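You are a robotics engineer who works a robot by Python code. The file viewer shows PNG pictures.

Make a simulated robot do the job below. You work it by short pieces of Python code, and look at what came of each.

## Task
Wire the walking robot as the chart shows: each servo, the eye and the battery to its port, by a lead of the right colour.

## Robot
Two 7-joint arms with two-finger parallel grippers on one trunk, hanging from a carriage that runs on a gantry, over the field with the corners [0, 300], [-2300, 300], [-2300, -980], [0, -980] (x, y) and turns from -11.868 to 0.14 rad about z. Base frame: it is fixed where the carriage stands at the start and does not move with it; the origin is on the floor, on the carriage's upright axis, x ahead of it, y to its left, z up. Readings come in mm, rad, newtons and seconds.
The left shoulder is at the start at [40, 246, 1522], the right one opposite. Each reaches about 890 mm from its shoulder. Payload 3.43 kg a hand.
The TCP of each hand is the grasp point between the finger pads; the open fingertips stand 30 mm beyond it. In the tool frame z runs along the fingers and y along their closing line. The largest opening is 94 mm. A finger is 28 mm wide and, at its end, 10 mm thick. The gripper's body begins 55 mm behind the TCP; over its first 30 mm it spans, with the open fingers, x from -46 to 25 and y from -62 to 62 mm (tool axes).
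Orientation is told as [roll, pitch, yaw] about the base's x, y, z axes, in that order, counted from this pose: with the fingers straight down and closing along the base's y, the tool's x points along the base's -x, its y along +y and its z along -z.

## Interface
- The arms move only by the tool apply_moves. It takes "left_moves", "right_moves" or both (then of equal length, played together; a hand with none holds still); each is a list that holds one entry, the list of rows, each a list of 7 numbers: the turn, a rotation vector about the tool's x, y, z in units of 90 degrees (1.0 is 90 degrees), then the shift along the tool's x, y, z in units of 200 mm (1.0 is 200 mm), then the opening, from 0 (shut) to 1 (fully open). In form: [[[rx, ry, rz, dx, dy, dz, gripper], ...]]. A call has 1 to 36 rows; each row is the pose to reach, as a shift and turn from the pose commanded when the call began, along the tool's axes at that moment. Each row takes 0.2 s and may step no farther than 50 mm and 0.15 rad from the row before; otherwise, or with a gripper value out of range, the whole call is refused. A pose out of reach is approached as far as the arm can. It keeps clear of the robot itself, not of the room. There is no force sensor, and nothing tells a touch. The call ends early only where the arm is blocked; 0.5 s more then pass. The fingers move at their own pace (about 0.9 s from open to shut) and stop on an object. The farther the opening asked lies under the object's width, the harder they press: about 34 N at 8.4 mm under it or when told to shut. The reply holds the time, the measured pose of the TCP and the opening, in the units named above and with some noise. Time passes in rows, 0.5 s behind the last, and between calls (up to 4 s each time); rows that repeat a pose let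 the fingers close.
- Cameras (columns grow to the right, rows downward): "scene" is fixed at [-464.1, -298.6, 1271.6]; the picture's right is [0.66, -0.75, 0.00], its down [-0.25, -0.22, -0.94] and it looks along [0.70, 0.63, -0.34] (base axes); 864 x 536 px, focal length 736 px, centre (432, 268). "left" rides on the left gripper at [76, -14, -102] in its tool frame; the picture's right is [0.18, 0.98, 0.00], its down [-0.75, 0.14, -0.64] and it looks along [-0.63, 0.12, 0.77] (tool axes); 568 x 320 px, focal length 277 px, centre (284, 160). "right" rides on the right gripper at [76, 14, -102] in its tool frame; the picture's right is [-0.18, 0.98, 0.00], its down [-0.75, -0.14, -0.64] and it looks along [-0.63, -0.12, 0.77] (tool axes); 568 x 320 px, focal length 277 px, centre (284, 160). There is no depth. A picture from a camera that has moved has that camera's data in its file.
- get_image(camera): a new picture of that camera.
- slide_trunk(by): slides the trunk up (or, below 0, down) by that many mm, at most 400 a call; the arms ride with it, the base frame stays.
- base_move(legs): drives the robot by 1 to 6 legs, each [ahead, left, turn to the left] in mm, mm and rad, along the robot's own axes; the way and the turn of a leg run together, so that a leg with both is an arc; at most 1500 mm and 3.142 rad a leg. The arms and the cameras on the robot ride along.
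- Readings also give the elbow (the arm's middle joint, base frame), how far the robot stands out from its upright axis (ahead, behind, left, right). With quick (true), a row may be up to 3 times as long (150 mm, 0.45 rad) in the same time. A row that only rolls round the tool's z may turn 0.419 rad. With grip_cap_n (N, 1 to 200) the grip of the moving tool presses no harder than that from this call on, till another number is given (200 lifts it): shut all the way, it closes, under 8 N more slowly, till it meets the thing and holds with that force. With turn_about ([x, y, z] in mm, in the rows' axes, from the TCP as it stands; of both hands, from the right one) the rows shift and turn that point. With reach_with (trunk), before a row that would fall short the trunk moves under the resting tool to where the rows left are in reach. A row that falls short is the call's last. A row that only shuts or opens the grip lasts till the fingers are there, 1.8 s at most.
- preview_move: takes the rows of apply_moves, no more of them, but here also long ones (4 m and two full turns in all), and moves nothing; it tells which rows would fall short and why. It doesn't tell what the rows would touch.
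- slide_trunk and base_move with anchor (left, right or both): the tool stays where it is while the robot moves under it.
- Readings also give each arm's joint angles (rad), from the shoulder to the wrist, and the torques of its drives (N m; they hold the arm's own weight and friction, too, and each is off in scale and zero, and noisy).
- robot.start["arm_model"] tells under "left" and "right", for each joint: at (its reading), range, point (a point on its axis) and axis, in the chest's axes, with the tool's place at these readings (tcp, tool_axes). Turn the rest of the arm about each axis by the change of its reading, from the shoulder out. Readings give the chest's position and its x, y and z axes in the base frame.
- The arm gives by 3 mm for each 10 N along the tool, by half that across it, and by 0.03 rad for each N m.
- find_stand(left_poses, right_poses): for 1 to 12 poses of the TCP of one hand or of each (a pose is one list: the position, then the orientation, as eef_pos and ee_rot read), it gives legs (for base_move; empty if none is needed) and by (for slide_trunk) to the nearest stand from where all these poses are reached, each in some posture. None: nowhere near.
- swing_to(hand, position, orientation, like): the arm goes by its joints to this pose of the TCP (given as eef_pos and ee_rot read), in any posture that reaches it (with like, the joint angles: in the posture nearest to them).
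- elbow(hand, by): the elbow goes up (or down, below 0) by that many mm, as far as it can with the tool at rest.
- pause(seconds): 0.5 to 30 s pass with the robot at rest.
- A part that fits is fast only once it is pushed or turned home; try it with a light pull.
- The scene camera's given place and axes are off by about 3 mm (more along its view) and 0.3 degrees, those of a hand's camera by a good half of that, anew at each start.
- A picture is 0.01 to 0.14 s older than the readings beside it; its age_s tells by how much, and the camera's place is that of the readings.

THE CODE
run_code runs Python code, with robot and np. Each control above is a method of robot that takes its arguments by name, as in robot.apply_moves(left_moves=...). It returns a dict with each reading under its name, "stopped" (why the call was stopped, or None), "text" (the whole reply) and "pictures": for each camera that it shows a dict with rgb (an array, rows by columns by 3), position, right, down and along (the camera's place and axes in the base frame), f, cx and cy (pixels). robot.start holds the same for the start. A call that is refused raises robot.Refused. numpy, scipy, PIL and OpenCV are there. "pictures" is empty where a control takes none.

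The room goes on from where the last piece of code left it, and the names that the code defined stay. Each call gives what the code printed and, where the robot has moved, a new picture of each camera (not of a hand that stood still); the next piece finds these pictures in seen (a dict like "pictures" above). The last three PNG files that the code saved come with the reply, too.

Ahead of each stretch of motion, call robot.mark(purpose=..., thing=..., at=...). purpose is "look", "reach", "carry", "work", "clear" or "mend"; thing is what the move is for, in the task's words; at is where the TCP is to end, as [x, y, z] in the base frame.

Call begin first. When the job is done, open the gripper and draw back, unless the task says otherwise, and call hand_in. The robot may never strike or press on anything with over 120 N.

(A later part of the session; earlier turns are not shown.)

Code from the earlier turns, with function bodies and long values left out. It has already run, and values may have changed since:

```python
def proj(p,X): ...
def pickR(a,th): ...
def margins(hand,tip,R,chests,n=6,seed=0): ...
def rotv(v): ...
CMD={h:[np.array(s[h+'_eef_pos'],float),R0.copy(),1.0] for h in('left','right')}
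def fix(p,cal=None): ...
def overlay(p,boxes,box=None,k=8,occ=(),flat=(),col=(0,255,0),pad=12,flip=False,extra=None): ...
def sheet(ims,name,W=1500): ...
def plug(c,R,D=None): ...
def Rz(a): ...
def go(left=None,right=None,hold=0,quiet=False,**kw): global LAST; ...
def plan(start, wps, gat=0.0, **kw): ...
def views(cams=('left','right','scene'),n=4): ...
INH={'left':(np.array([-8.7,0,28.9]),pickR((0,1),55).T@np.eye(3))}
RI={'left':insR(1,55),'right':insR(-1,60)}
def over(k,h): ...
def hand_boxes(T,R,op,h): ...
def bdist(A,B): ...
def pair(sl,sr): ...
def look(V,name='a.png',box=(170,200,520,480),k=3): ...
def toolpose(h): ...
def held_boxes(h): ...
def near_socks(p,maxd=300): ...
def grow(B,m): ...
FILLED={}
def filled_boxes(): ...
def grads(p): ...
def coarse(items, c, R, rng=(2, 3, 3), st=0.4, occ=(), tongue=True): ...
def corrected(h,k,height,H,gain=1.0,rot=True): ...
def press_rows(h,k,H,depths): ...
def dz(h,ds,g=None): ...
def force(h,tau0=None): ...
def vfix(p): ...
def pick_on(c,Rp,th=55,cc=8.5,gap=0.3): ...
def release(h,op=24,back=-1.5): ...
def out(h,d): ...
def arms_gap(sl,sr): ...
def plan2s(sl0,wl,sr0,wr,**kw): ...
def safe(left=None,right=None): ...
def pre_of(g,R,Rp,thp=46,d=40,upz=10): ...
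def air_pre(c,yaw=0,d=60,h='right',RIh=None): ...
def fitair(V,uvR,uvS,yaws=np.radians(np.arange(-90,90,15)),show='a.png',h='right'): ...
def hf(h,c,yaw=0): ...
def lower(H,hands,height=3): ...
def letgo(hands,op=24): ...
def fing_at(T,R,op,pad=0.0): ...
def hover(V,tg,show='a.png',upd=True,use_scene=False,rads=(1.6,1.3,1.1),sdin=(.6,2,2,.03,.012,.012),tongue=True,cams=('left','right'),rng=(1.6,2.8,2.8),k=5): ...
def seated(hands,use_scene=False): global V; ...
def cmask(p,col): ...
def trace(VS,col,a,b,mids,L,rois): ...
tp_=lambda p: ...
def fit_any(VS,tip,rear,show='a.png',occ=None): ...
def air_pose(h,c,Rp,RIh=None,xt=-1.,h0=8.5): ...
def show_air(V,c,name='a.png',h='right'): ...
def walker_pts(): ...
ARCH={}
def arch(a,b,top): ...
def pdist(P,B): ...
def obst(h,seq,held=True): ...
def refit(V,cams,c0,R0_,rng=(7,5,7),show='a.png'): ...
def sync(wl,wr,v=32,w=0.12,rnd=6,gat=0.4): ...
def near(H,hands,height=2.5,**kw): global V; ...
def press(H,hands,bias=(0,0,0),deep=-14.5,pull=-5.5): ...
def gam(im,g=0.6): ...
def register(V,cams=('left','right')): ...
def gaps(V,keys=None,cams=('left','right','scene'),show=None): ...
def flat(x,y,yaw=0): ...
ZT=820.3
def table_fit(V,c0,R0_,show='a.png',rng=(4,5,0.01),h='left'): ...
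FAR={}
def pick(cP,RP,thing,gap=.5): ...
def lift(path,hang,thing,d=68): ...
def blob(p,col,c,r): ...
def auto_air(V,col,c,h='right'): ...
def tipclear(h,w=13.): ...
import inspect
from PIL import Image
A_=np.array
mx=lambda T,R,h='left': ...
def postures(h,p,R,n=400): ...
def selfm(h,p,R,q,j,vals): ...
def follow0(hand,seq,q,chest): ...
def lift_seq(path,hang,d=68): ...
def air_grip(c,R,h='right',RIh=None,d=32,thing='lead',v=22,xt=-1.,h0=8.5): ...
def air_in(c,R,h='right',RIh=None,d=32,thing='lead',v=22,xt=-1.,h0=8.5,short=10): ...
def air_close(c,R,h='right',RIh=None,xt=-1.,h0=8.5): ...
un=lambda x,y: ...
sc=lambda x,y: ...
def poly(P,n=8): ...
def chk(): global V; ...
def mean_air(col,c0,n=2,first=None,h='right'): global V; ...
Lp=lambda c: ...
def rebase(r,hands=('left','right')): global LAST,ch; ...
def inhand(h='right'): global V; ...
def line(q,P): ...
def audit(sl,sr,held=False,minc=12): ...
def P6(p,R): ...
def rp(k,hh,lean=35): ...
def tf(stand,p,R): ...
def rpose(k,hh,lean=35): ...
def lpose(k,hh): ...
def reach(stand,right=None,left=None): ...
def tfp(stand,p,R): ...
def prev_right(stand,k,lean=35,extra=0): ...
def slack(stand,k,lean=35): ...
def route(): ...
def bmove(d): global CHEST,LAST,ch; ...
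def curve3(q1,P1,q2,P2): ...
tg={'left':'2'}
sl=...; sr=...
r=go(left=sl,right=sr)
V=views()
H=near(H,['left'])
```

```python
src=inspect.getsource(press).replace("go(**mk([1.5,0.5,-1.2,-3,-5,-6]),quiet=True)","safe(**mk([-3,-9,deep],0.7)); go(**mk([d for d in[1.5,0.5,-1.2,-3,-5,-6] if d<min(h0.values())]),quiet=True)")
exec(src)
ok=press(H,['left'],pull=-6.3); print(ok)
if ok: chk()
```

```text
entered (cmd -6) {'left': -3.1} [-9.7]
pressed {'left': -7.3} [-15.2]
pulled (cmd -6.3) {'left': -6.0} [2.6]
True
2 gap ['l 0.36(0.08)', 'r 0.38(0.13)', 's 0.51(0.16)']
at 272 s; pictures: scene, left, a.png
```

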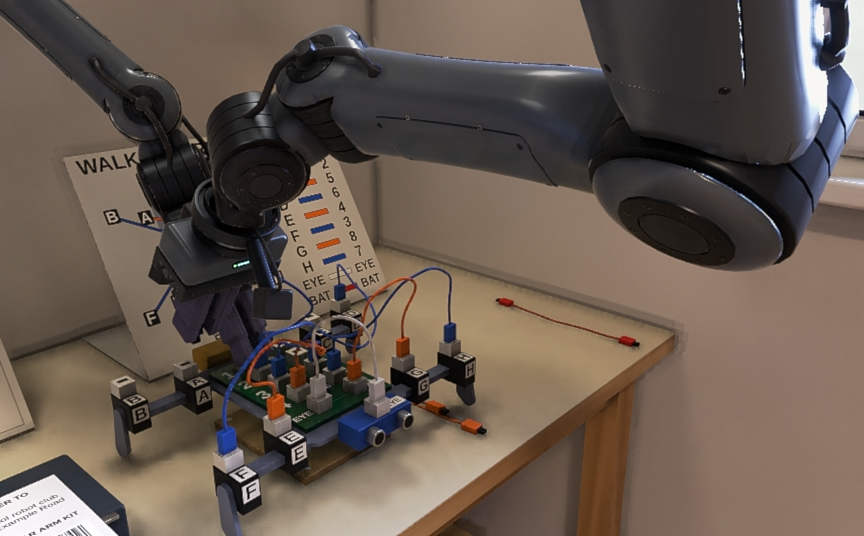

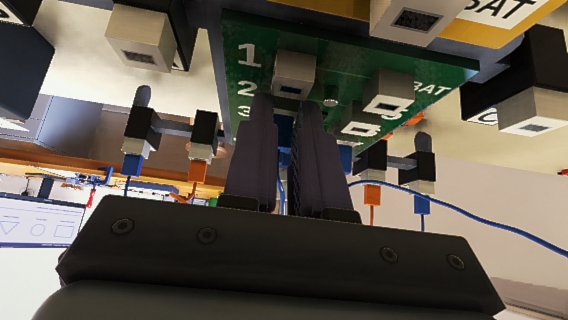

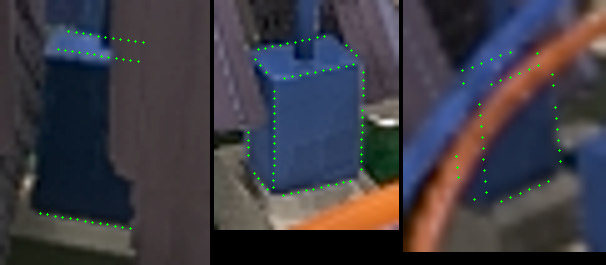

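```python
FILLED.pop('2'); V=views(n=6)
H2=hover(V,tg,rng=(.4,.8,.8),k=8,sdin=(.3,1,1,.04,.01,.01),tongue=False,upd=False,show='b.png'); FILLED['2']='blue'
gaps(V,['2','3','6','4'])
```

```text
fit [(1487, 0.38), (808, 0.3)] d [array([ 0.6,  0.5, -1. ,  0.9,  1.3, -1.6]), array([ 0.1,  1.6, -0.2, -3.3, -1.1, -1.9])]
left 2 tip-slot [ 0.27 -0.07 -7.53] tilt [ 0.1 -0.3  0.4] inhand change [ 0.02 -0.22 -0.27] [ 0.6 -0.3 -0. ] sd [0.05 0.04 0.07]
2 gap ['l 0.36(0.08)', 'r 0.38(0.13)', 's 0.51(0.16)']
3 gap ['l -0.13(0.21)', 'r 0.21(0.16)', 's 0.17(0.14)']
6 gap ['l 0.43(0.10)', 'r 0.11(0.14)', 's 0.31(0.16)']
4 gap ['s 0.16(0.14)']
at 272 s; pictures: b.png
```

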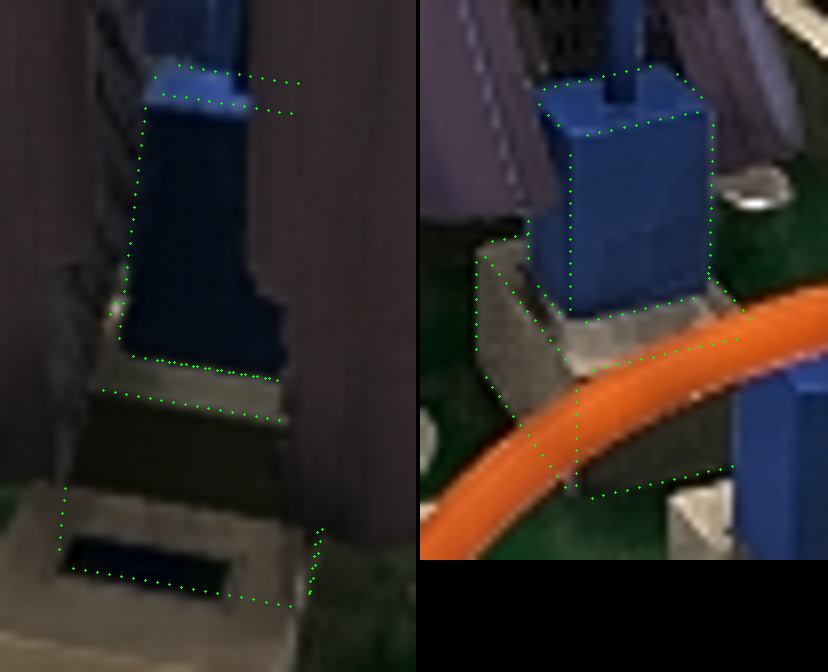

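```python
def two(V,name='a.png',g=.7):
    ims=[Image.fromarray(V[h]['rgb']).rotate(180).resize((1136,640),Image.LANCZOS) for h in('left','right')]
    W_=Image.new('RGB',(1136,1280)); W_.paste(ims[0],(0,0));W_.paste(ims[1],(0,640)); W_.point(lambda v:int(255*(v/255)**g)).save(name)
two(V)
def route():
    wl=[out('left',55),(A_([-60,395,990.]),RI['left'],None),(A_([-66,418,978.]),RI['left'],None),(A_([-70,426,966.]),RI['left'],None)]
    wr=[hf('right',(-150,308,982)),hf('right',(-165,345,978)),hf('right',(-178,374,962)),hf('right',over('B',22))]
    return sync(wl,wr,v=24,rnd=4)
sl,sr=route(); audit(sl,sr,'right'); safe(sl+[sl[-1]]*3,sr+[hf('right',over('B',d))[:2]+(0.,) for d in(5,-8,-17)])
```

```text
left 8 True margin 0.52 j3 {'wallx': 497, 'wally': 30, 'sill': 508, 'chart': 24, 'table': 89, 'walker': -4}
left walker [ 0 18 38 46 44 39 31 28]
right 8 True margin 0.16 j2 {'wallx': 556, 'wally': 322, 'sill': 478, 'chart': 201, 'table': 121, 'walker': 28}
right walker [80 78 73 65 51 38 28 24]
right F3 [43 40 36 27 23 29 32 33]
hands gap [54 64 64 68 72 74 75 75] 
plug dist [110 105 103 105 109 111 112 113]
both: every row is in reach
arms gap [58 66 77 79 75 73 74 74]
at 272 s; pictures: scene, a.png
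```

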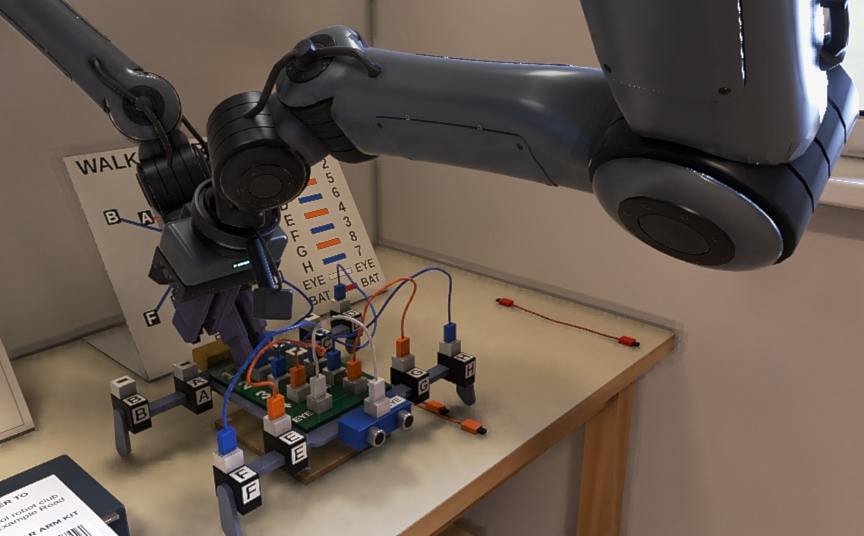

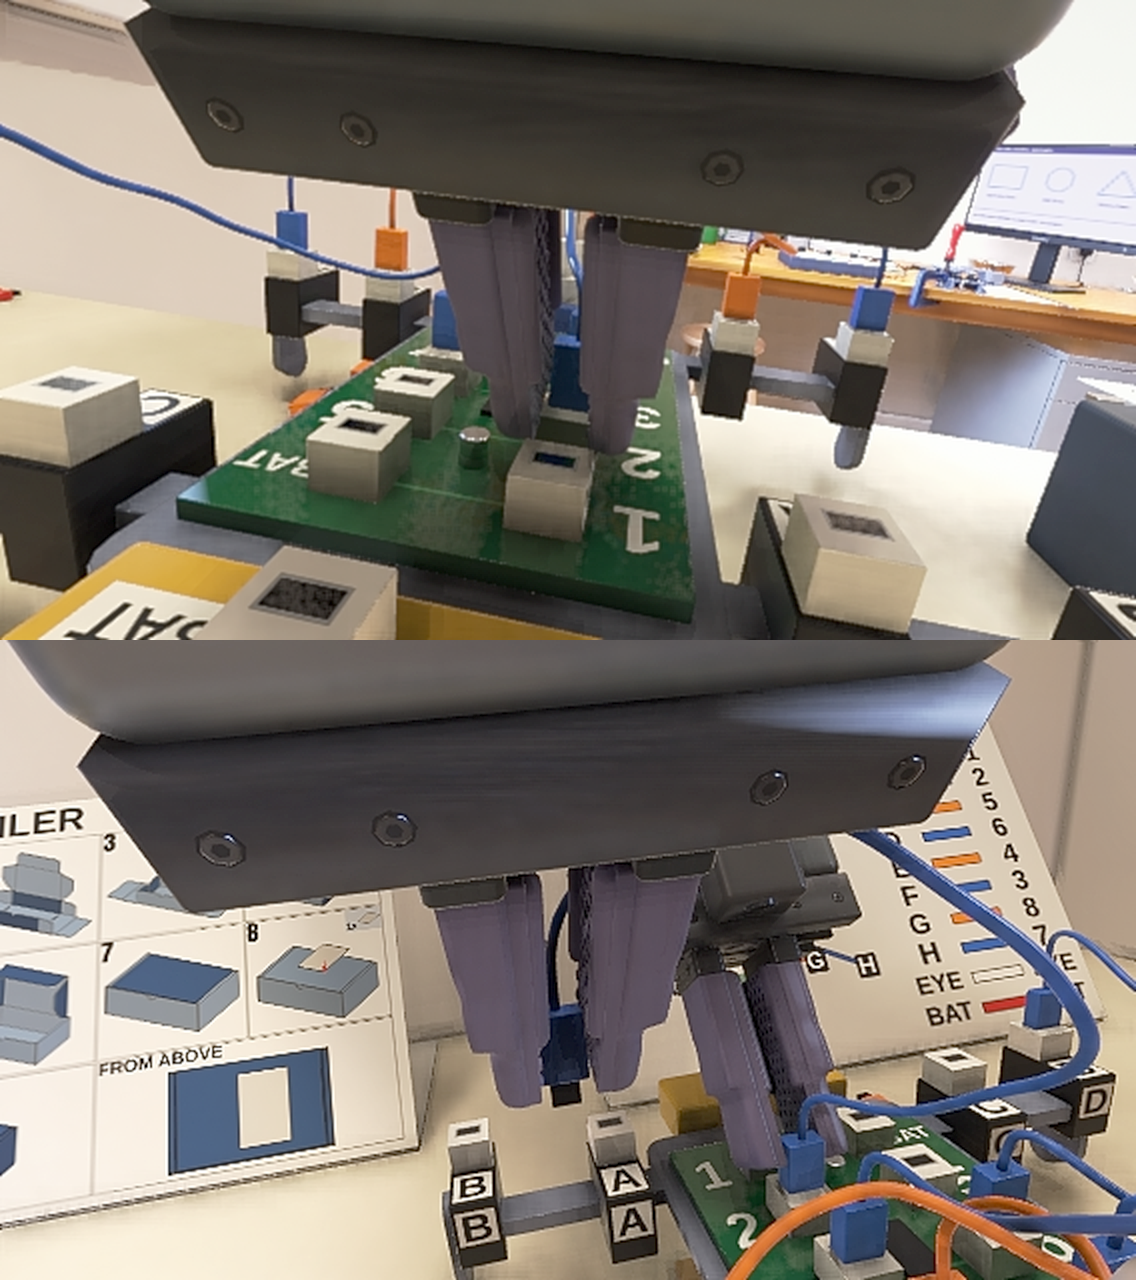

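```python
letgo(['left'],op=23)
sl,sr=route(); safe(sl,sr)
tg={'right':'B'}
robot.mark(purpose='carry',thing='blue lead to B',at=sr[-1][0].tolist())
r=go(left=sl,right=sr); print(r['left_elbow'])
```

```text
l [-68.3 426.2 965.7] err [ 1.7  0.2 -0.3] [-5. -3. -3.] op 22.8 q [ 1.32  1.34 -2.11  1.72 -0.6   0.42  0.35]
r [-181.7  358.5  969.8] err [-1.5 -1.1 -0.9] [-3.  1. 11.] op 13.0 q [ 0.75 -0.25 -1.63  1.32 -0.73 -0.64  1.04]
t 275.0 chest [-408.7, 47.0, 1436.2]
[-274.3, 617.7, 1393.8]
at 275 s; pictures: scene, right, left
```

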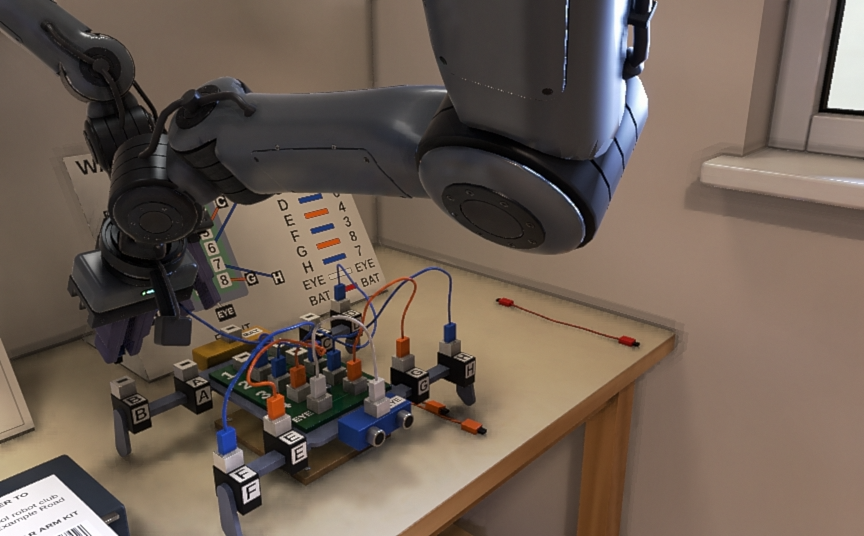

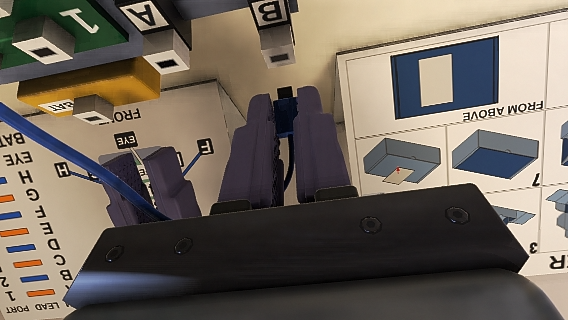

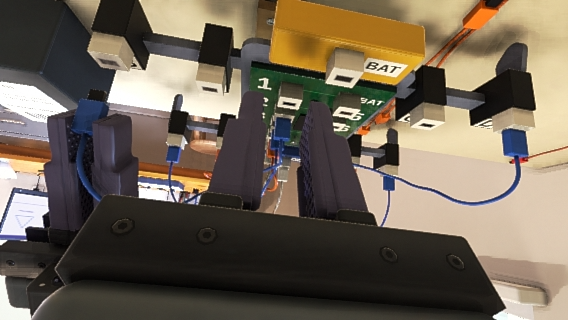

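```python
V=views(); H=hover(V,tg,sdin=(.6,2,2,.05,.012,.012)); tipclear('right')
safe(right=[(*corrected('right','B',hh,H),0.0) for hh in(12,2.5,-6,-15,-17)])
```

```text
fit [(980, 0.29), (711, 0.33)] d [array([-0.2,  0.2,  0.5, -0.6, -0.1, -1.2]), array([ 1.3,  2. , -0.6, -2. , -1.1, -2.1])]
right B tip-slot [-0.81 -0.16 20.92] tilt [-0.4  0.1  0.9] inhand change [-0.43 -0.48 -0.9 ] [-0.1 -0.4  0.1] sd [0.05 0.07 0.14]
right in tool [-2.   0.4 28.4] finger over the socket top when home: 2.3 lowest 0.1 at -11.5
at 275 s; pictures: scene, a.png
```

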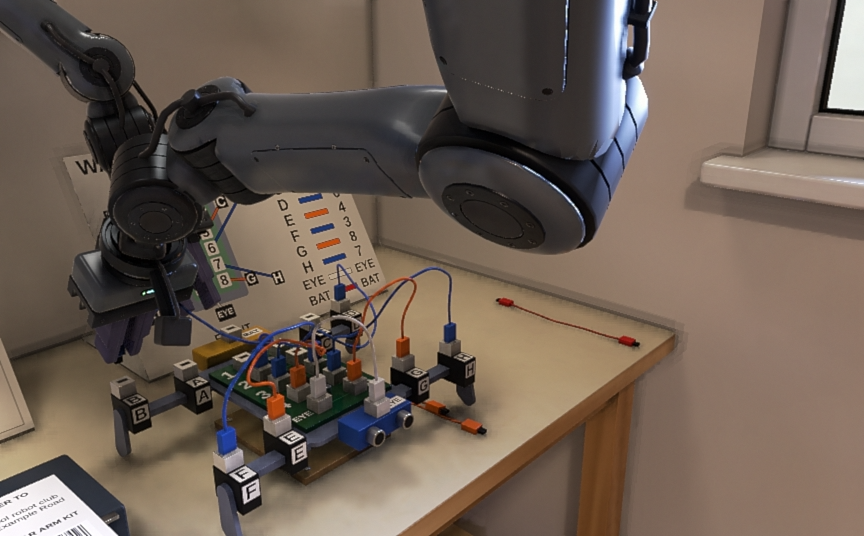

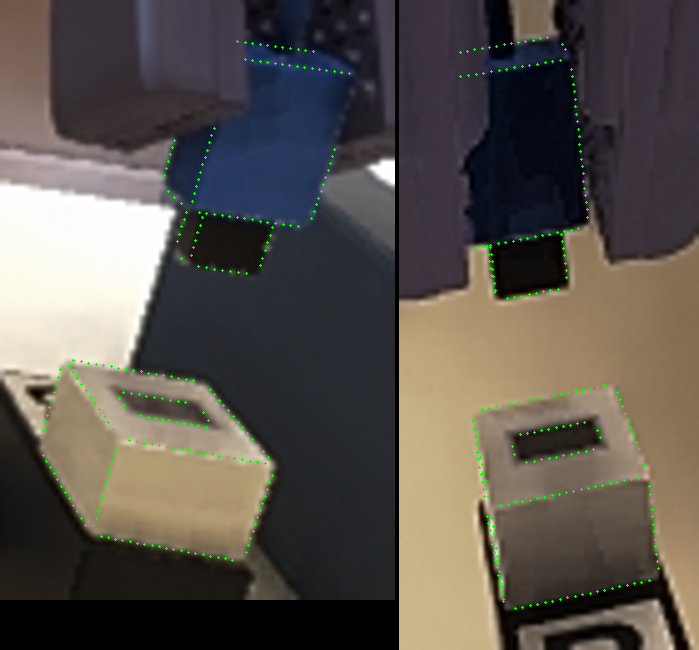

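```python
H=near(H,['right'])
```

```text
l [-68.1 426.3 965.9] err [ 1.9  0.3 -0.1] [-5. -3. -3.] op 22.8 q [ 1.32  1.34 -2.11  1.72 -0.6   0.42  0.35]
r [-179.2  360.3  951.8] err [ 0.6  0.8 -0.4] [-9.  2.  8.] op 13.0 q [ 0.73 -0.25 -1.66  1.27 -0.68 -0.62  1.01]
t 276.2 chest [-408.7, 47.2, 1436.2]
  fit [(965, 0.28), (692, 0.31)] d [array([-0.2,  0. ,  0.5,  0.5, -0.9, -0.5]), array([ 0.5,  0.5, -1. , -1.6, -1.1,  0.4])]
right B tip-slot [1.2  0.23 2.49] tilt [-0.2 -0.1  0.1] inhand change [-0.06  0.    0.02] [ 0.1 -0.1 -0.1] sd [0.05 0.06 0.11]
at 276 s; pictures: scene, right, a.png
```

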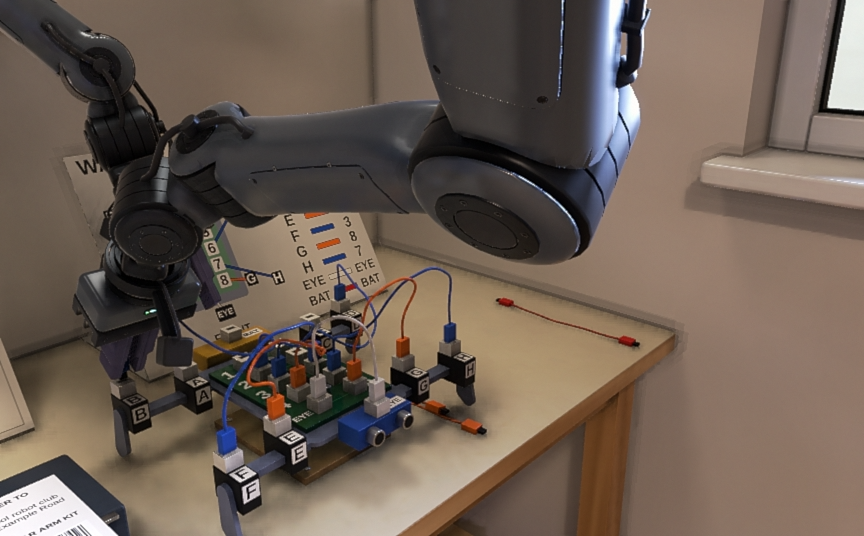

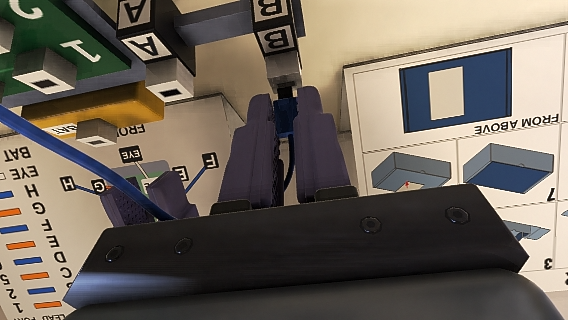

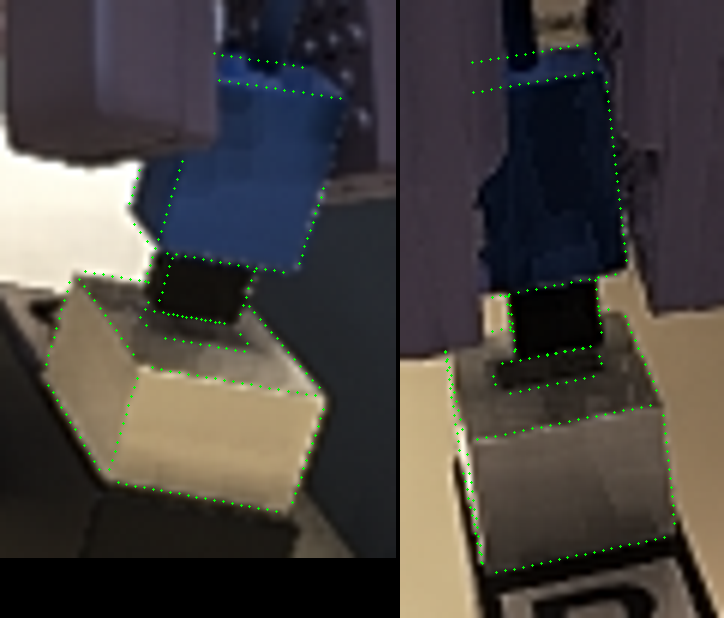

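```python
ok=press(H,['right'],pull=-6.3); print(ok,[l for l in LAST['text'].split('\n') if 'reach' in l])
if ok: chk(); gaps(V,['2','3','6','D'])
```

```text
entered (cmd -6) {'right': -4.2} [-2.5]
pressed {'right': -8.1} [-7.3]
pulled (cmd -6.3) {'right': -8.0} [1.2]
True []
B gap ['l 0.27(0.09)', 'r 0.06(0.09)']
2 gap ['l 0.33(0.10)', 's 0.70(0.15)']
3 gap ['l -0.16(0.17)', 's 0.11(0.14)']
6 gap ['s 0.30(0.16)']
D gap ['l 0.26(0.08)', 's 0.28(0.16)']
at 279 s; pictures: scene, right, a.png
```

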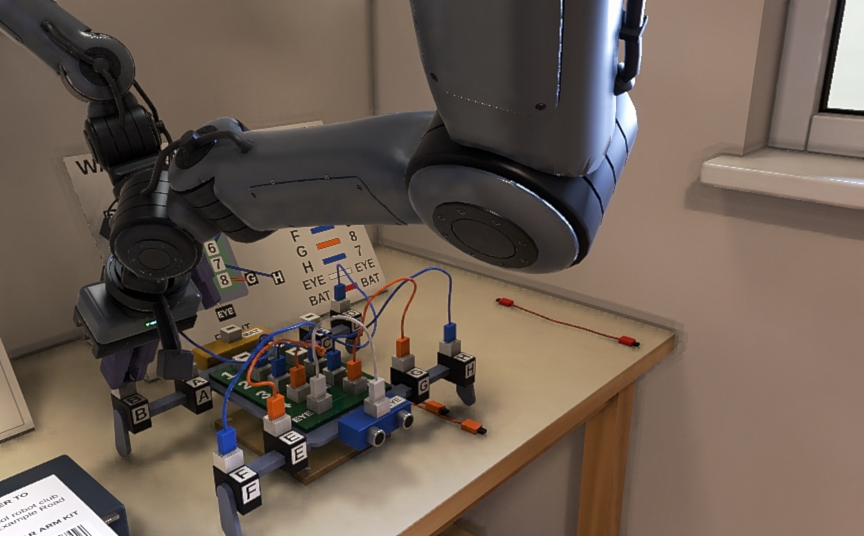

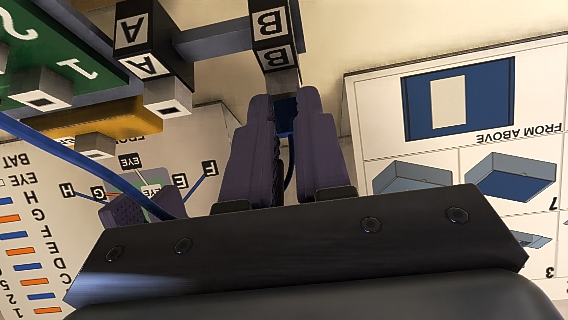

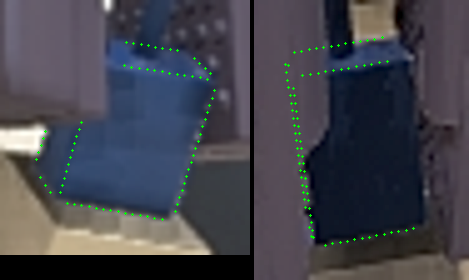

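```python
chs=A_([[x,42,1437] for x in(-200,-235,-265,-300)],float)
T_={'on2':('left',[82,450,822],pickR((0,1),0)),'on1':('left',[77,394,822],pickR((0,1),-22)),'drag':('left',[215,470,826],pickR((0,1),-10)),'tilt':('left',[215,445,830],pickR((0,1),55)),
'lift':('left',[225,222,1072],pickR((0,1),-35)),'air':('right',[222,185,888],RI['right']),'air20':('right',[222,185,888],Rz(.35)@RI['right']),'wait':('right',[222,100,890],RI['right']),'p5':('left',[-10,320,905],RI['left']),'p1':('left',[-58,350,1000],RI['left'])}
for k,(h,p,R) in T_.items():
    m,Q,E=margins(h,p,R,chs); print(k,m.round(2),'j4',Q[:,3].round(2),E[:,1].round())
V=views(); qL=fix(V['left'])
im=Image.fromarray(V['left']['rgb']); S=fix(V['scene'])
print(proj(qL,FAR['on1f'][0]),proj(qL,FAR['on2f'][0]))
sheet([gam(overlay(qL,plug(*FAR['on1f']),(400,0,568,110),5),.7),overlay(S,[],(380,330,520,450),5)],'a.png')
```

```text
on2 [0.67 0.73 0.53 0.5 ] j4 [1.73 1.65 1.55 1.45] [593. 583. 572. 336.]
on1 [0.82 0.85 0.64 0.53] j4 [1.66 1.59 1.48 1.35] [596. 588. 575. 558.]
drag [0.57 0.68 0.54 0.66] j4 [1.23 1.12 0.92 0.78] [556. 535. 385. 388.]
tilt [0.28 0.37 0.46 0.54] j4 [1.13 0.93 0.78 0.6 ] [422. 398. 356. 330.]
lift [0.5  0.66 0.51 0.52] j4 [1.95 1.84 1.7  1.56] [576. 559. 547. 528.]
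air [0.56 0.51 0.4  0.3 ] j4 [1.22 1.1  0.86 0.59] [-226. -209. -175. -140.]
air20 [0.43 0.34 0.24 0.09] j4 [0.99 0.81 0.62 0.34] [-184. -154. -120.  -80.]
wait [0.66 0.74 0.55 0.5 ] j4 [1.41 1.29 1.11 0.89] [-302. -287. -260. -229.]
p5 [0.48 0.51 0.59 0.63] j4 [2.03 2.   1.92 1.85] [602. 617. 600. 598.]
p1 [0.18 0.24 0.27 0.37] j4 [2.33 2.28 2.24 2.14] [623. 625. 628. 610.]
[481.66  12.69] [572.08 -59.98]
at 279 s; pictures: a.png
```

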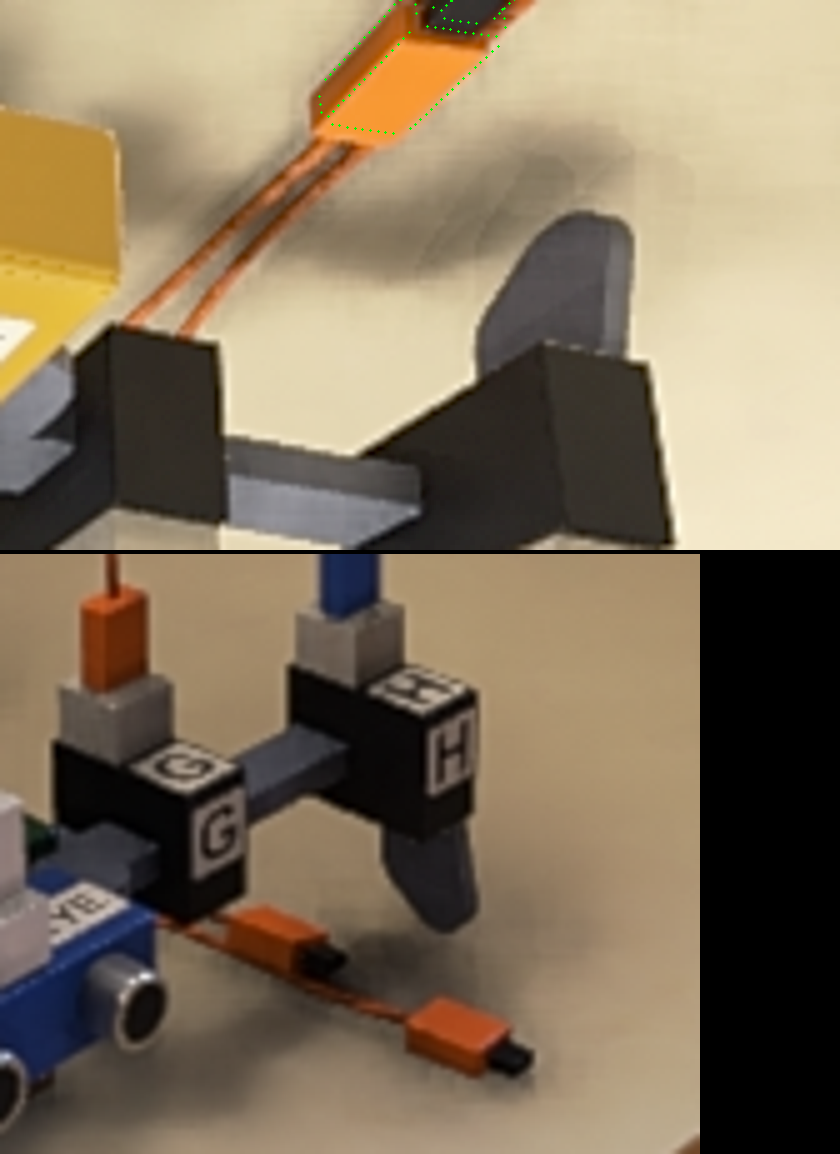

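```python
def route():
    wl=[(A_([-69,436,975.]),pickR((0,1),-24),None),(A_([-68,448,975.]),pickR((0,1),-10),None)]
    wr=[(CMD['right'][0]+[0,-28,60],CMD['right'][1],None),(A_([-168,300,1052.]),RI['right'],None)]
    return sync(wl,wr,v=26,rnd=4)
sl,sr=route(); audit(sl,sr); safe(sl,sr)
letgo(['right'],op=23)
sl,sr=route(); safe(sl,sr)
r=go(left=sl,right=sr); print(r['left_elbow'])
```

```text
left 7 True margin 0.53 j3 {'wallx': 507, 'wally': 28, 'sill': 558, 'chart': 26, 'table': 117, 'walker': 24}
left walker [28 32 37 41 42 42 42]
right 7 True margin 0.18 j2 {'wallx': 566, 'wally': 326, 'sill': 486, 'chart': 197, 'table': 102, 'walker': 9}
right walker [  1  21  45  70  91 107 114]
right F3 [23 26 30 42 58 70 76]
hands gap [ 74  78  86  98 102 105 105] 
plug dist [117 120 128 140 155 168 174]
both: every row is in reach
arms gap [ 80  87  96 102 103 106 107]
l [-68.  446.5 975.5] err [ 0.  -1.5  0.5] [-4. -3. -6.] op 22.8 q [ 1.44  1.31 -2.12  1.88 -0.84 -0.07  0.48]
r [-166.5  298.5 1051.1] err [ 1.5 -1.5 -0.9] [-4. -1.  9.] op 23.0 q [ 0.82 -0.08 -1.48  1.67 -1.01 -0.7   1.26]
t 282.1 chest [-408.6, 46.6, 1440.0]
[-263.2, 614.5, 1410.9]
at 282 s; pictures: scene, right, left
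```

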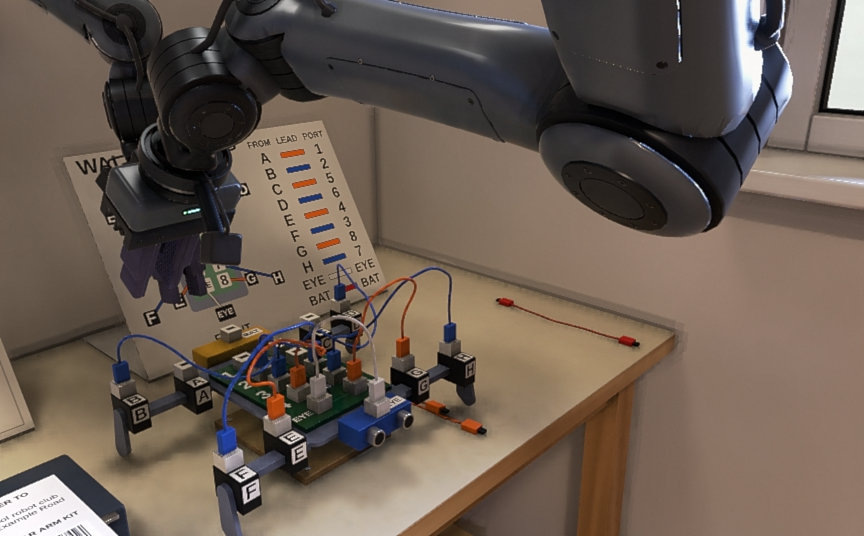

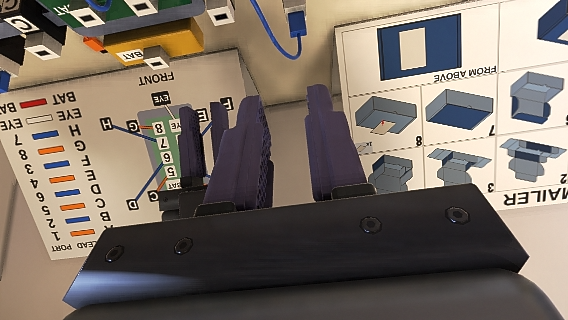

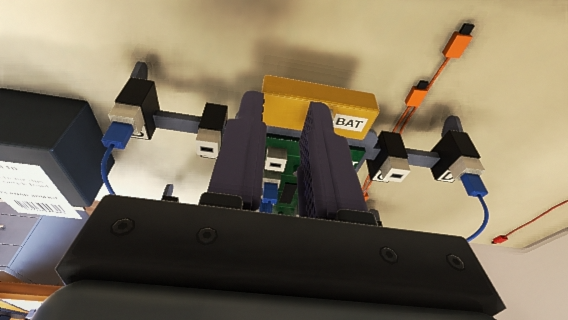

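```python
ARCH['B2']=poly([[-58,314,920],[-58,308,938],[-70,280,940],[-110,285,935],[-145,325,945],[-168,368,965],[-180,378,955],[-180,378,930]],4)
cP,RP=FAR['on2f']; Rv=RP@pickR((0,1),0); gV=A_([cP[0],cP[1],ZT+30.6])
robot.mark(purpose='reach',thing='orange lead under the legs',at=gV.tolist())
r=bmove([150,-4])
wl=[(A_([82,451,935.]),Rz(.03)@pickR((0,1),-4),None),(gV+[0,0,42],Rv,None)]
wr=[(A_([130,270,1062.]),RI['right'],None),(A_([215,150,1000.]),RI['right'],None),(A_([228,70,925.]),RI['right'],44)]
sl=plan(CMD['left'],wl,v=22); sr=plan(CMD['right'],wr,v=40,gat=.4); sl=sl+[sl[-1]]*(len(sr)-len(sl)); audit(sl,sr); safe(sl,sr)
r=go(left=sl,right=sr); print(r['left_elbow'])
V=views(); cP,RP=table_fit(V,cP,RP)
```

```text
moved [145.4  -2.3  -0.4] turn 0.0014999999999999996 [-261.8, 45.6, 0.007]
l [ 77.6 444.2 975.4] err [ 0.8 -2.   0.4] [-5. -3. -5.] op 22.8 q [ 1.44  1.31 -2.12  1.88 -0.84 -0.07  0.48]
r [ -22.9  296.8 1049.7] err [ 0.1 -1.3 -2.3] [-4. -0.  9.] op 23.0 q [ 0.82 -0.09 -1.48  1.67 -1.01 -0.7   1.26]
t 283.7 chest [-263.2, 44.3, 1439.6]
left 13 True margin 0.52 j3 {'wallx': 356, 'wally': 37, 'sill': 451, 'chart': 43, 'table': 41, 'walker': 8}
left walker [49 47 46 44 42 43 43 43 43 43 43 43 43]
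right 13 True margin 0.32 j2 {'wallx': 211, 'wally': 386, 'sill': 131, 'chart': 276, 'table': 75, 'walker': 79}
right walker [101 103 112 122 117  94  74  69  76  82  83  88  93]
hands gap [ 96  91  97 103 119 143 172 204 236 266 293 313 322] 
plug dist [174 179 193 213 236 257 276 299 321 343 362 377 384]
both: every row is in reach
arms gap [103 100 105 111 129 158 189 219 250 279 305 324 333]
l [ 83.3 447.7 892. ] err [ 1.3 -2.5 -0.9] [-11.   3. -10.] op 22.8 q [ 1.25  1.1  -2.14  1.71 -0.73 -0.23  0.6 ]
r [231.5  70.5 923.9] err [ 3.5  0.5 -1.1] [-4. -0. 10.] op 44.1 q [ 0.89  0.3  -1.36  1.14 -0.88 -0.07  0.55]
t 286.9 chest [-262.7, 44.3, 1439.6]
[-59.0, 583.6, 1370.0]
  fit [(119, 0.28)] sd [0.04 0.05 0.05] [0.1 0.1 0.2]
plug [ 81.79 449.17 823.84] yaw 4.1
at 287 s; pictures: scene, right, left, a.png
```

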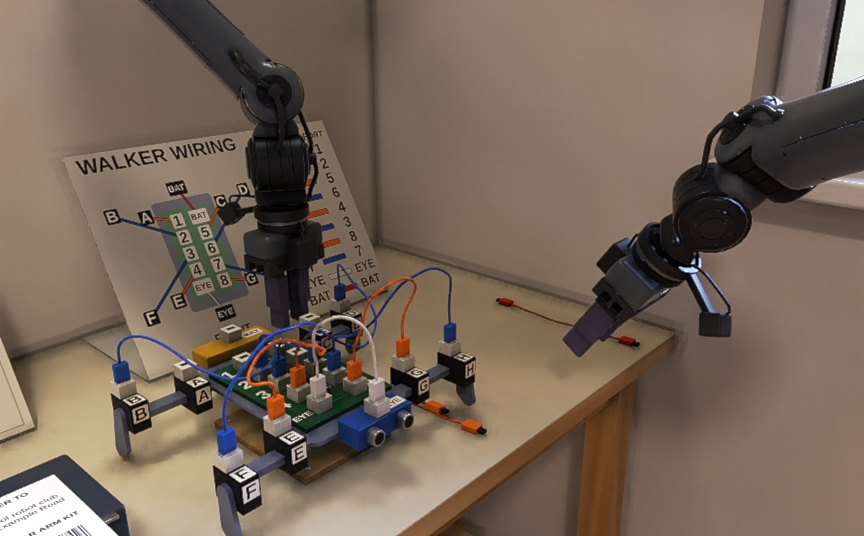

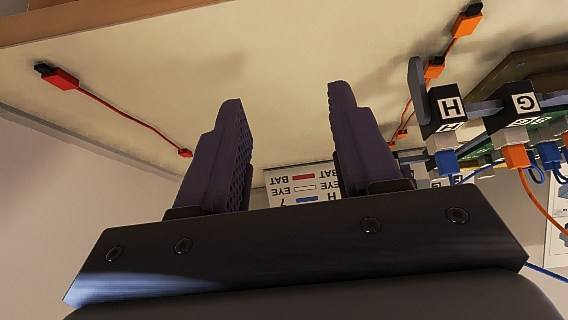

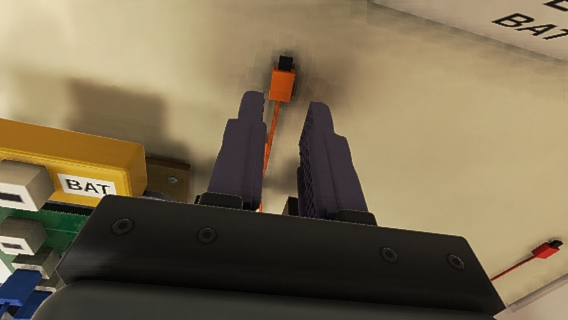

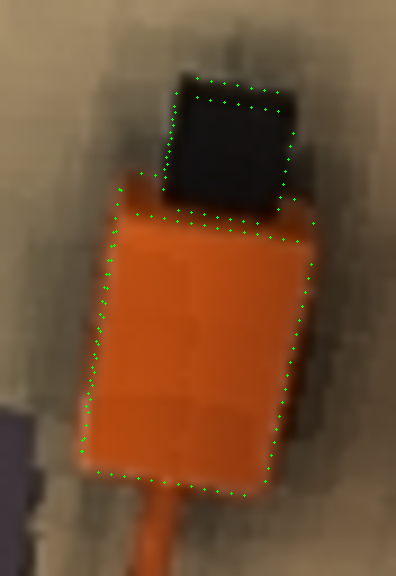

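```python
def fold(h,dp,dw): CMD[h][0]=CMD[h][0]+dp; CMD[h][1]=rotv(A_(dw)/1000.)@CMD[h][1]
fold('left',[.8,-1.7,-.2],[-6,0,-6]); fold('right',[1.5,-.7,-1.3],[-4,0,9])
COL='orange'
Rv=RP@pickR((0,1),0); gV=A_([cP[0],cP[1],ZT+31.0])
seq=plan(CMD['left'],[(gV,Rv,None)],v=20); audit(seq,None); safe(seq)
r=go(left=seq+[seq[-1],(gV,Rv,0.0)]); assert 11.5<r['left_opening']<14.2
RD2=Rz(np.radians(-8)); gD=A_([238,445,ZT+31.0])
seq=plan(CMD['left'],[(gV+[12,2,1.5],Rv,None),(gD+[-12,0,1.5],RD2@pickR((0,1),0),None),(gD,RD2@pickR((0,1),0),None)],v=24,rnd=2); audit(seq,None); safe(seq)
robot.mark(purpose='carry',thing='orange lead out from under the legs',at=gD.tolist())
r=go(left=seq)
```

```text
left 5 True margin 0.51 j3 {'wallx': 356, 'wally': 66, 'sill': 451, 'chart': 23, 'table': -1, 'walker': -15}
left walker [39 30 23 21 20]
l [ 80.9 448.1 851.1] err [-0.9 -1.1 -0.2] [-4. -6.  4.] op 12.7 q [ 1.18  1.02 -2.17  1.59 -0.63 -0.22  0.61]
r [231.4  70.7 924.1] err [1.9 1.4 0.4] [ 0. -0.  1.] op 44.1 q [ 0.89  0.3  -1.36  1.15 -0.88 -0.07  0.55]
t 288.8 chest [-262.3, 43.9, 1438.2]
left 9 True margin 0.49 j3 {'wallx': 203, 'wally': 82, 'sill': 358, 'chart': 23, 'table': -1, 'walker': -14}
left walker [22 21 20 21 34 43 53 63 69]
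left D6 [25 24 23 27 42 57 70 81 87]
l [237.6 444.2 850.8] err [-0.4 -0.8 -0.5] [-5. -0.  2.] op 12.7 q [ 1.18  0.66 -2.07  0.99 -0.77  0.11  0.31]
r [231.8  70.7 924.3] err [2.3 1.4 0.6] [ 0. -0.  1.] op 44.1 q [ 0.89  0.3  -1.36  1.14 -0.88 -0.07  0.55]
t 291.5 chest [-261.3, 44.7, 1440.2]
at 292 s; pictures: scene, left
```

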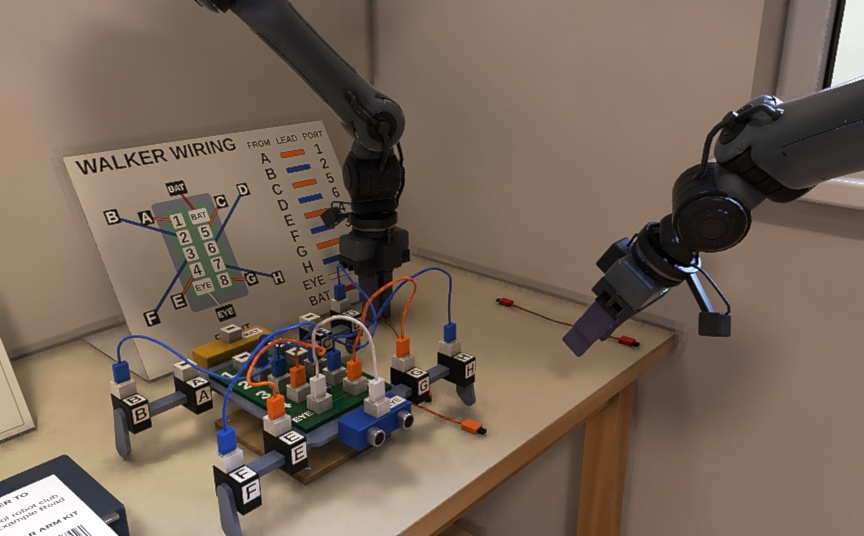

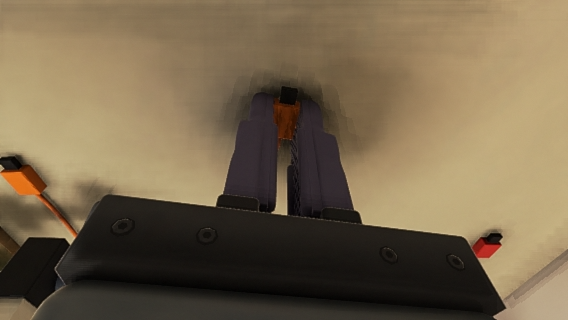

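```python
V=views(); sheet([gam(overlay(fix(V['right']),[],(330,0,520,200),4.5),.7),gam(overlay(fix(V['scene']),[],(340,290,500,450),5.5),.8)],'a.png',1800)
```

```text
at 292 s; pictures: a.png
```

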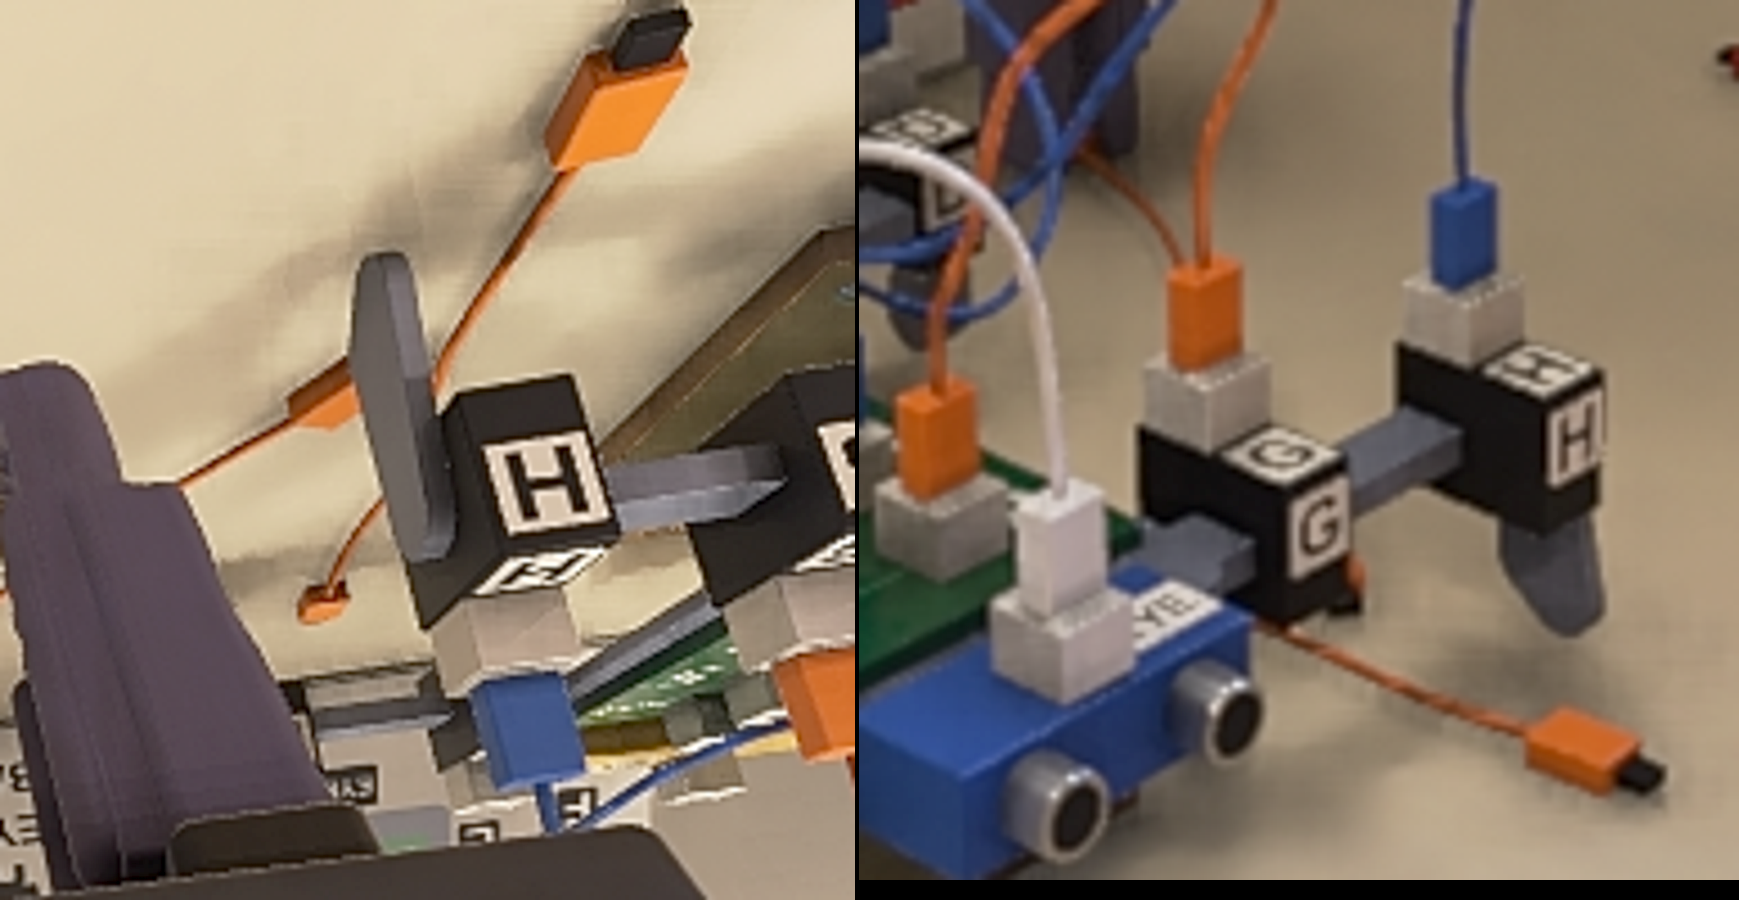

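```python
def retilt(cP,RP,op=24):
    r=go(left=[(CMD['left'][0],CMD['left'][1],op/94)],quiet=True)
    g1,R1=pick_on(cP+RP@[0,-8,0],RP,th=20,gap=5); gL,RL=pick_on(cP,RP,gap=.5)
    seq=plan(CMD['left'],[(g1,R1,None),(gL-12*RL[:,2]+[0,0,5],RL,None)],v=25,w=.12,rnd=2); audit(seq,None); safe(seq)
    print('lowest',[round(min((p+R@[x,0,30])[2] for x in(-13,13))-ZT,1) for p,R,g in seq])
    robot.mark(purpose='reach',thing='orange lead (slanted grip)',at=gL.tolist())
    return go(left=seq)
cP,RP=flat(237.6,444.5,np.radians(-8))
r=retilt(cP,RP)
V=views(); cP,RP=table_fit(V,cP,RP)
```

```text
left 10 True margin 0.18 j5 {'wallx': 203, 'wally': 154, 'sill': 187, 'chart': 35, 'table': 0, 'walker': 26}
left walker [66 61 56 52 50 49 47 44 43 43]
lowest [np.float64(1.3), np.float64(2.2), np.float64(3.6), np.float64(5.1), np.float64(5.7), np.float64(6.8), np.float64(8.4), np.float64(10.1), np.float64(11.6), np.float64(12.4)]
l [233.7 415.7 861.2] err [ 0.1 -0.6  0.7] [0. 1. 0.] op 23.8 q [ 0.99  0.08 -2.22  0.52 -1.29 -0.59  0.72]
r [231.3  70.7 924.1] err [1.8 1.4 0.4] [0. 1. 2.] op 44.1 q [ 0.89  0.3  -1.36  1.14 -0.88 -0.07  0.55]
t 295.4 chest [-262.0, 44.3, 1441.4]
  fit [(100, 0.23)] sd [0.04 0.05 0.05] [0.1 0.1 0.2]
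plug [238.55 447.53 823.85] yaw -16.5
at 295 s; pictures: scene, left, a.png
```

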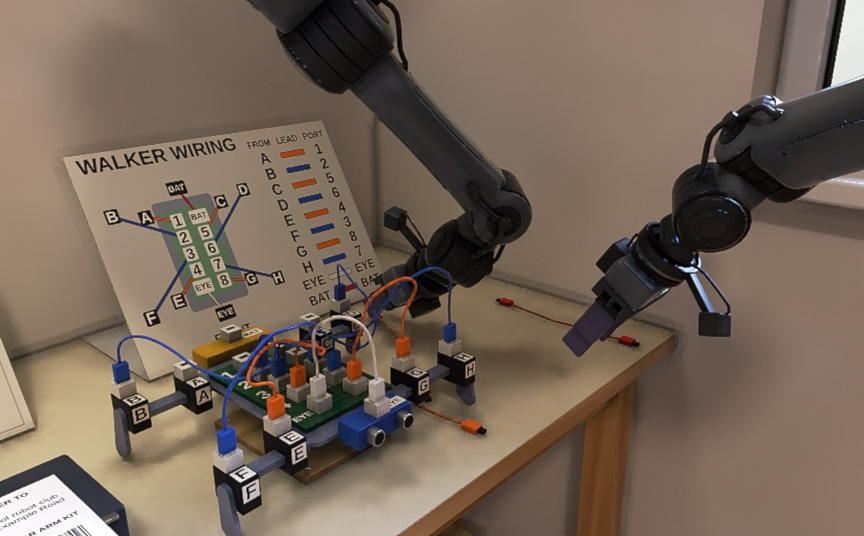

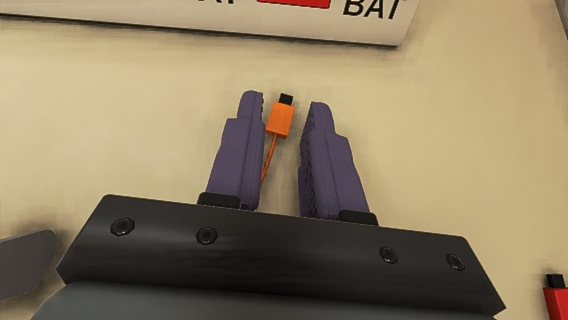

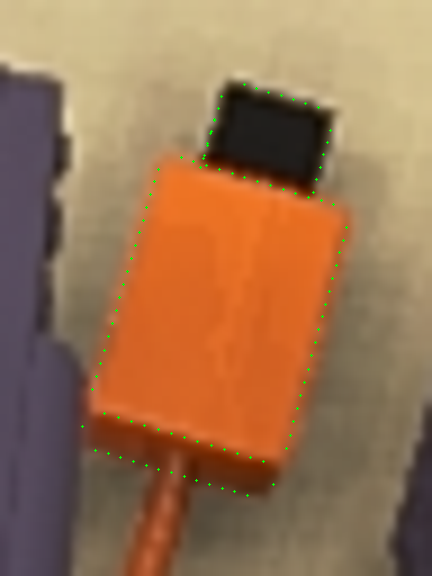

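```python
RG=Rz(np.radians(-14)); gL,RL=pick_on(cP,RG,gap=.6)
seq=plan(CMD['left'],[(gL,RL,None)],v=14,w=.06); audit(seq,None); safe(seq)
r=go(left=seq+[seq[-1],(gL,RL,0.0)]); assert 11.5<r['left_opening']<14.2
INH['left']=(np.array([-9.2,0,30.2]),pickR((0,1),55).T)
hang=(226,190,885)
sl,sr=lift_seq([((238,437,875),48,-12),((236,385,1000),12,-10),((233,310,1070),-22,-10),((230,222,1077),-35,-10)],hang,d=72)
audit(sl,sr,'left'); safe(sl,sr)
robot.mark(purpose='carry',thing='orange lead',at=sl[-1][0].tolist())
r=go(left=sl,right=sr); print(r['left_elbow'])
```

```text
left 4 True margin 0.19 j5 {'wallx': 217, 'wally': 249, 'sill': 193, 'chart': 61, 'table': 2, 'walker': 20}
left walker [40 37 34 31]
l [234.3 429.  848.1] err [ 0.3 -0.5 -0.7] [ 1.  3. -1.] op 12.9 q [ 1.    0.16 -2.23  0.66 -1.22 -0.68  0.68]
r [231.6  70.4 924.3] err [2.1 1.1 0.6] [ 0. -0.  1.] op 44.1 q [ 0.89  0.3  -1.36  1.15 -0.89 -0.07  0.55]
t 297.1 chest [-263.0, 45.6, 1438.6]
left 17 True margin 0.13 j5 {'wallx': 199, 'wally': 105, 'sill': 209, 'chart': 67, 'table': 14, 'walker': 20}
left walker [ 34  45  55  69  90 105 111 120 129 139 147 156 166 179 178 173 171]
right 17 True margin 0.59 j5 {'wallx': 209, 'wally': 580, 'sill': 132, 'chart': 397, 'table': 60, 'walker': 79}
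right walker [94 94 94 94 94 94 94 94 94 94 94 94 94 88 83 78 73]
hands gap [128 146 159 185 216 241 257 264 269 274 270 258 243 213 180 156 144] 
plug dist [364 355 344 335 327 321 316 311 304 297 290 284 276 256 235 221 216]
both: every row is in reach
arms gap [139 155 179 202 226 250 260 266 271 274 273 263 250 222 190 166 153]
l [ 234.3  244.3 1096.3] err [-0.  -2.2 -0.2] [ 5. -2. -2.] op 12.8 q [ 1.34  0.87 -1.59  1.57 -1.08  0.38  0.54]
r [227.  102.3 909.7] err [1.  1.5 0.1] [-4.  1.  1.] op 44.1 q [ 0.87  0.21 -1.38  1.06 -0.85 -0.08  0.55]
t 301.3 chest [-263.0, 45.6, 1438.9]
[9.8, 529.7, 1384.5]
at 301 s; pictures: scene, right, left
```

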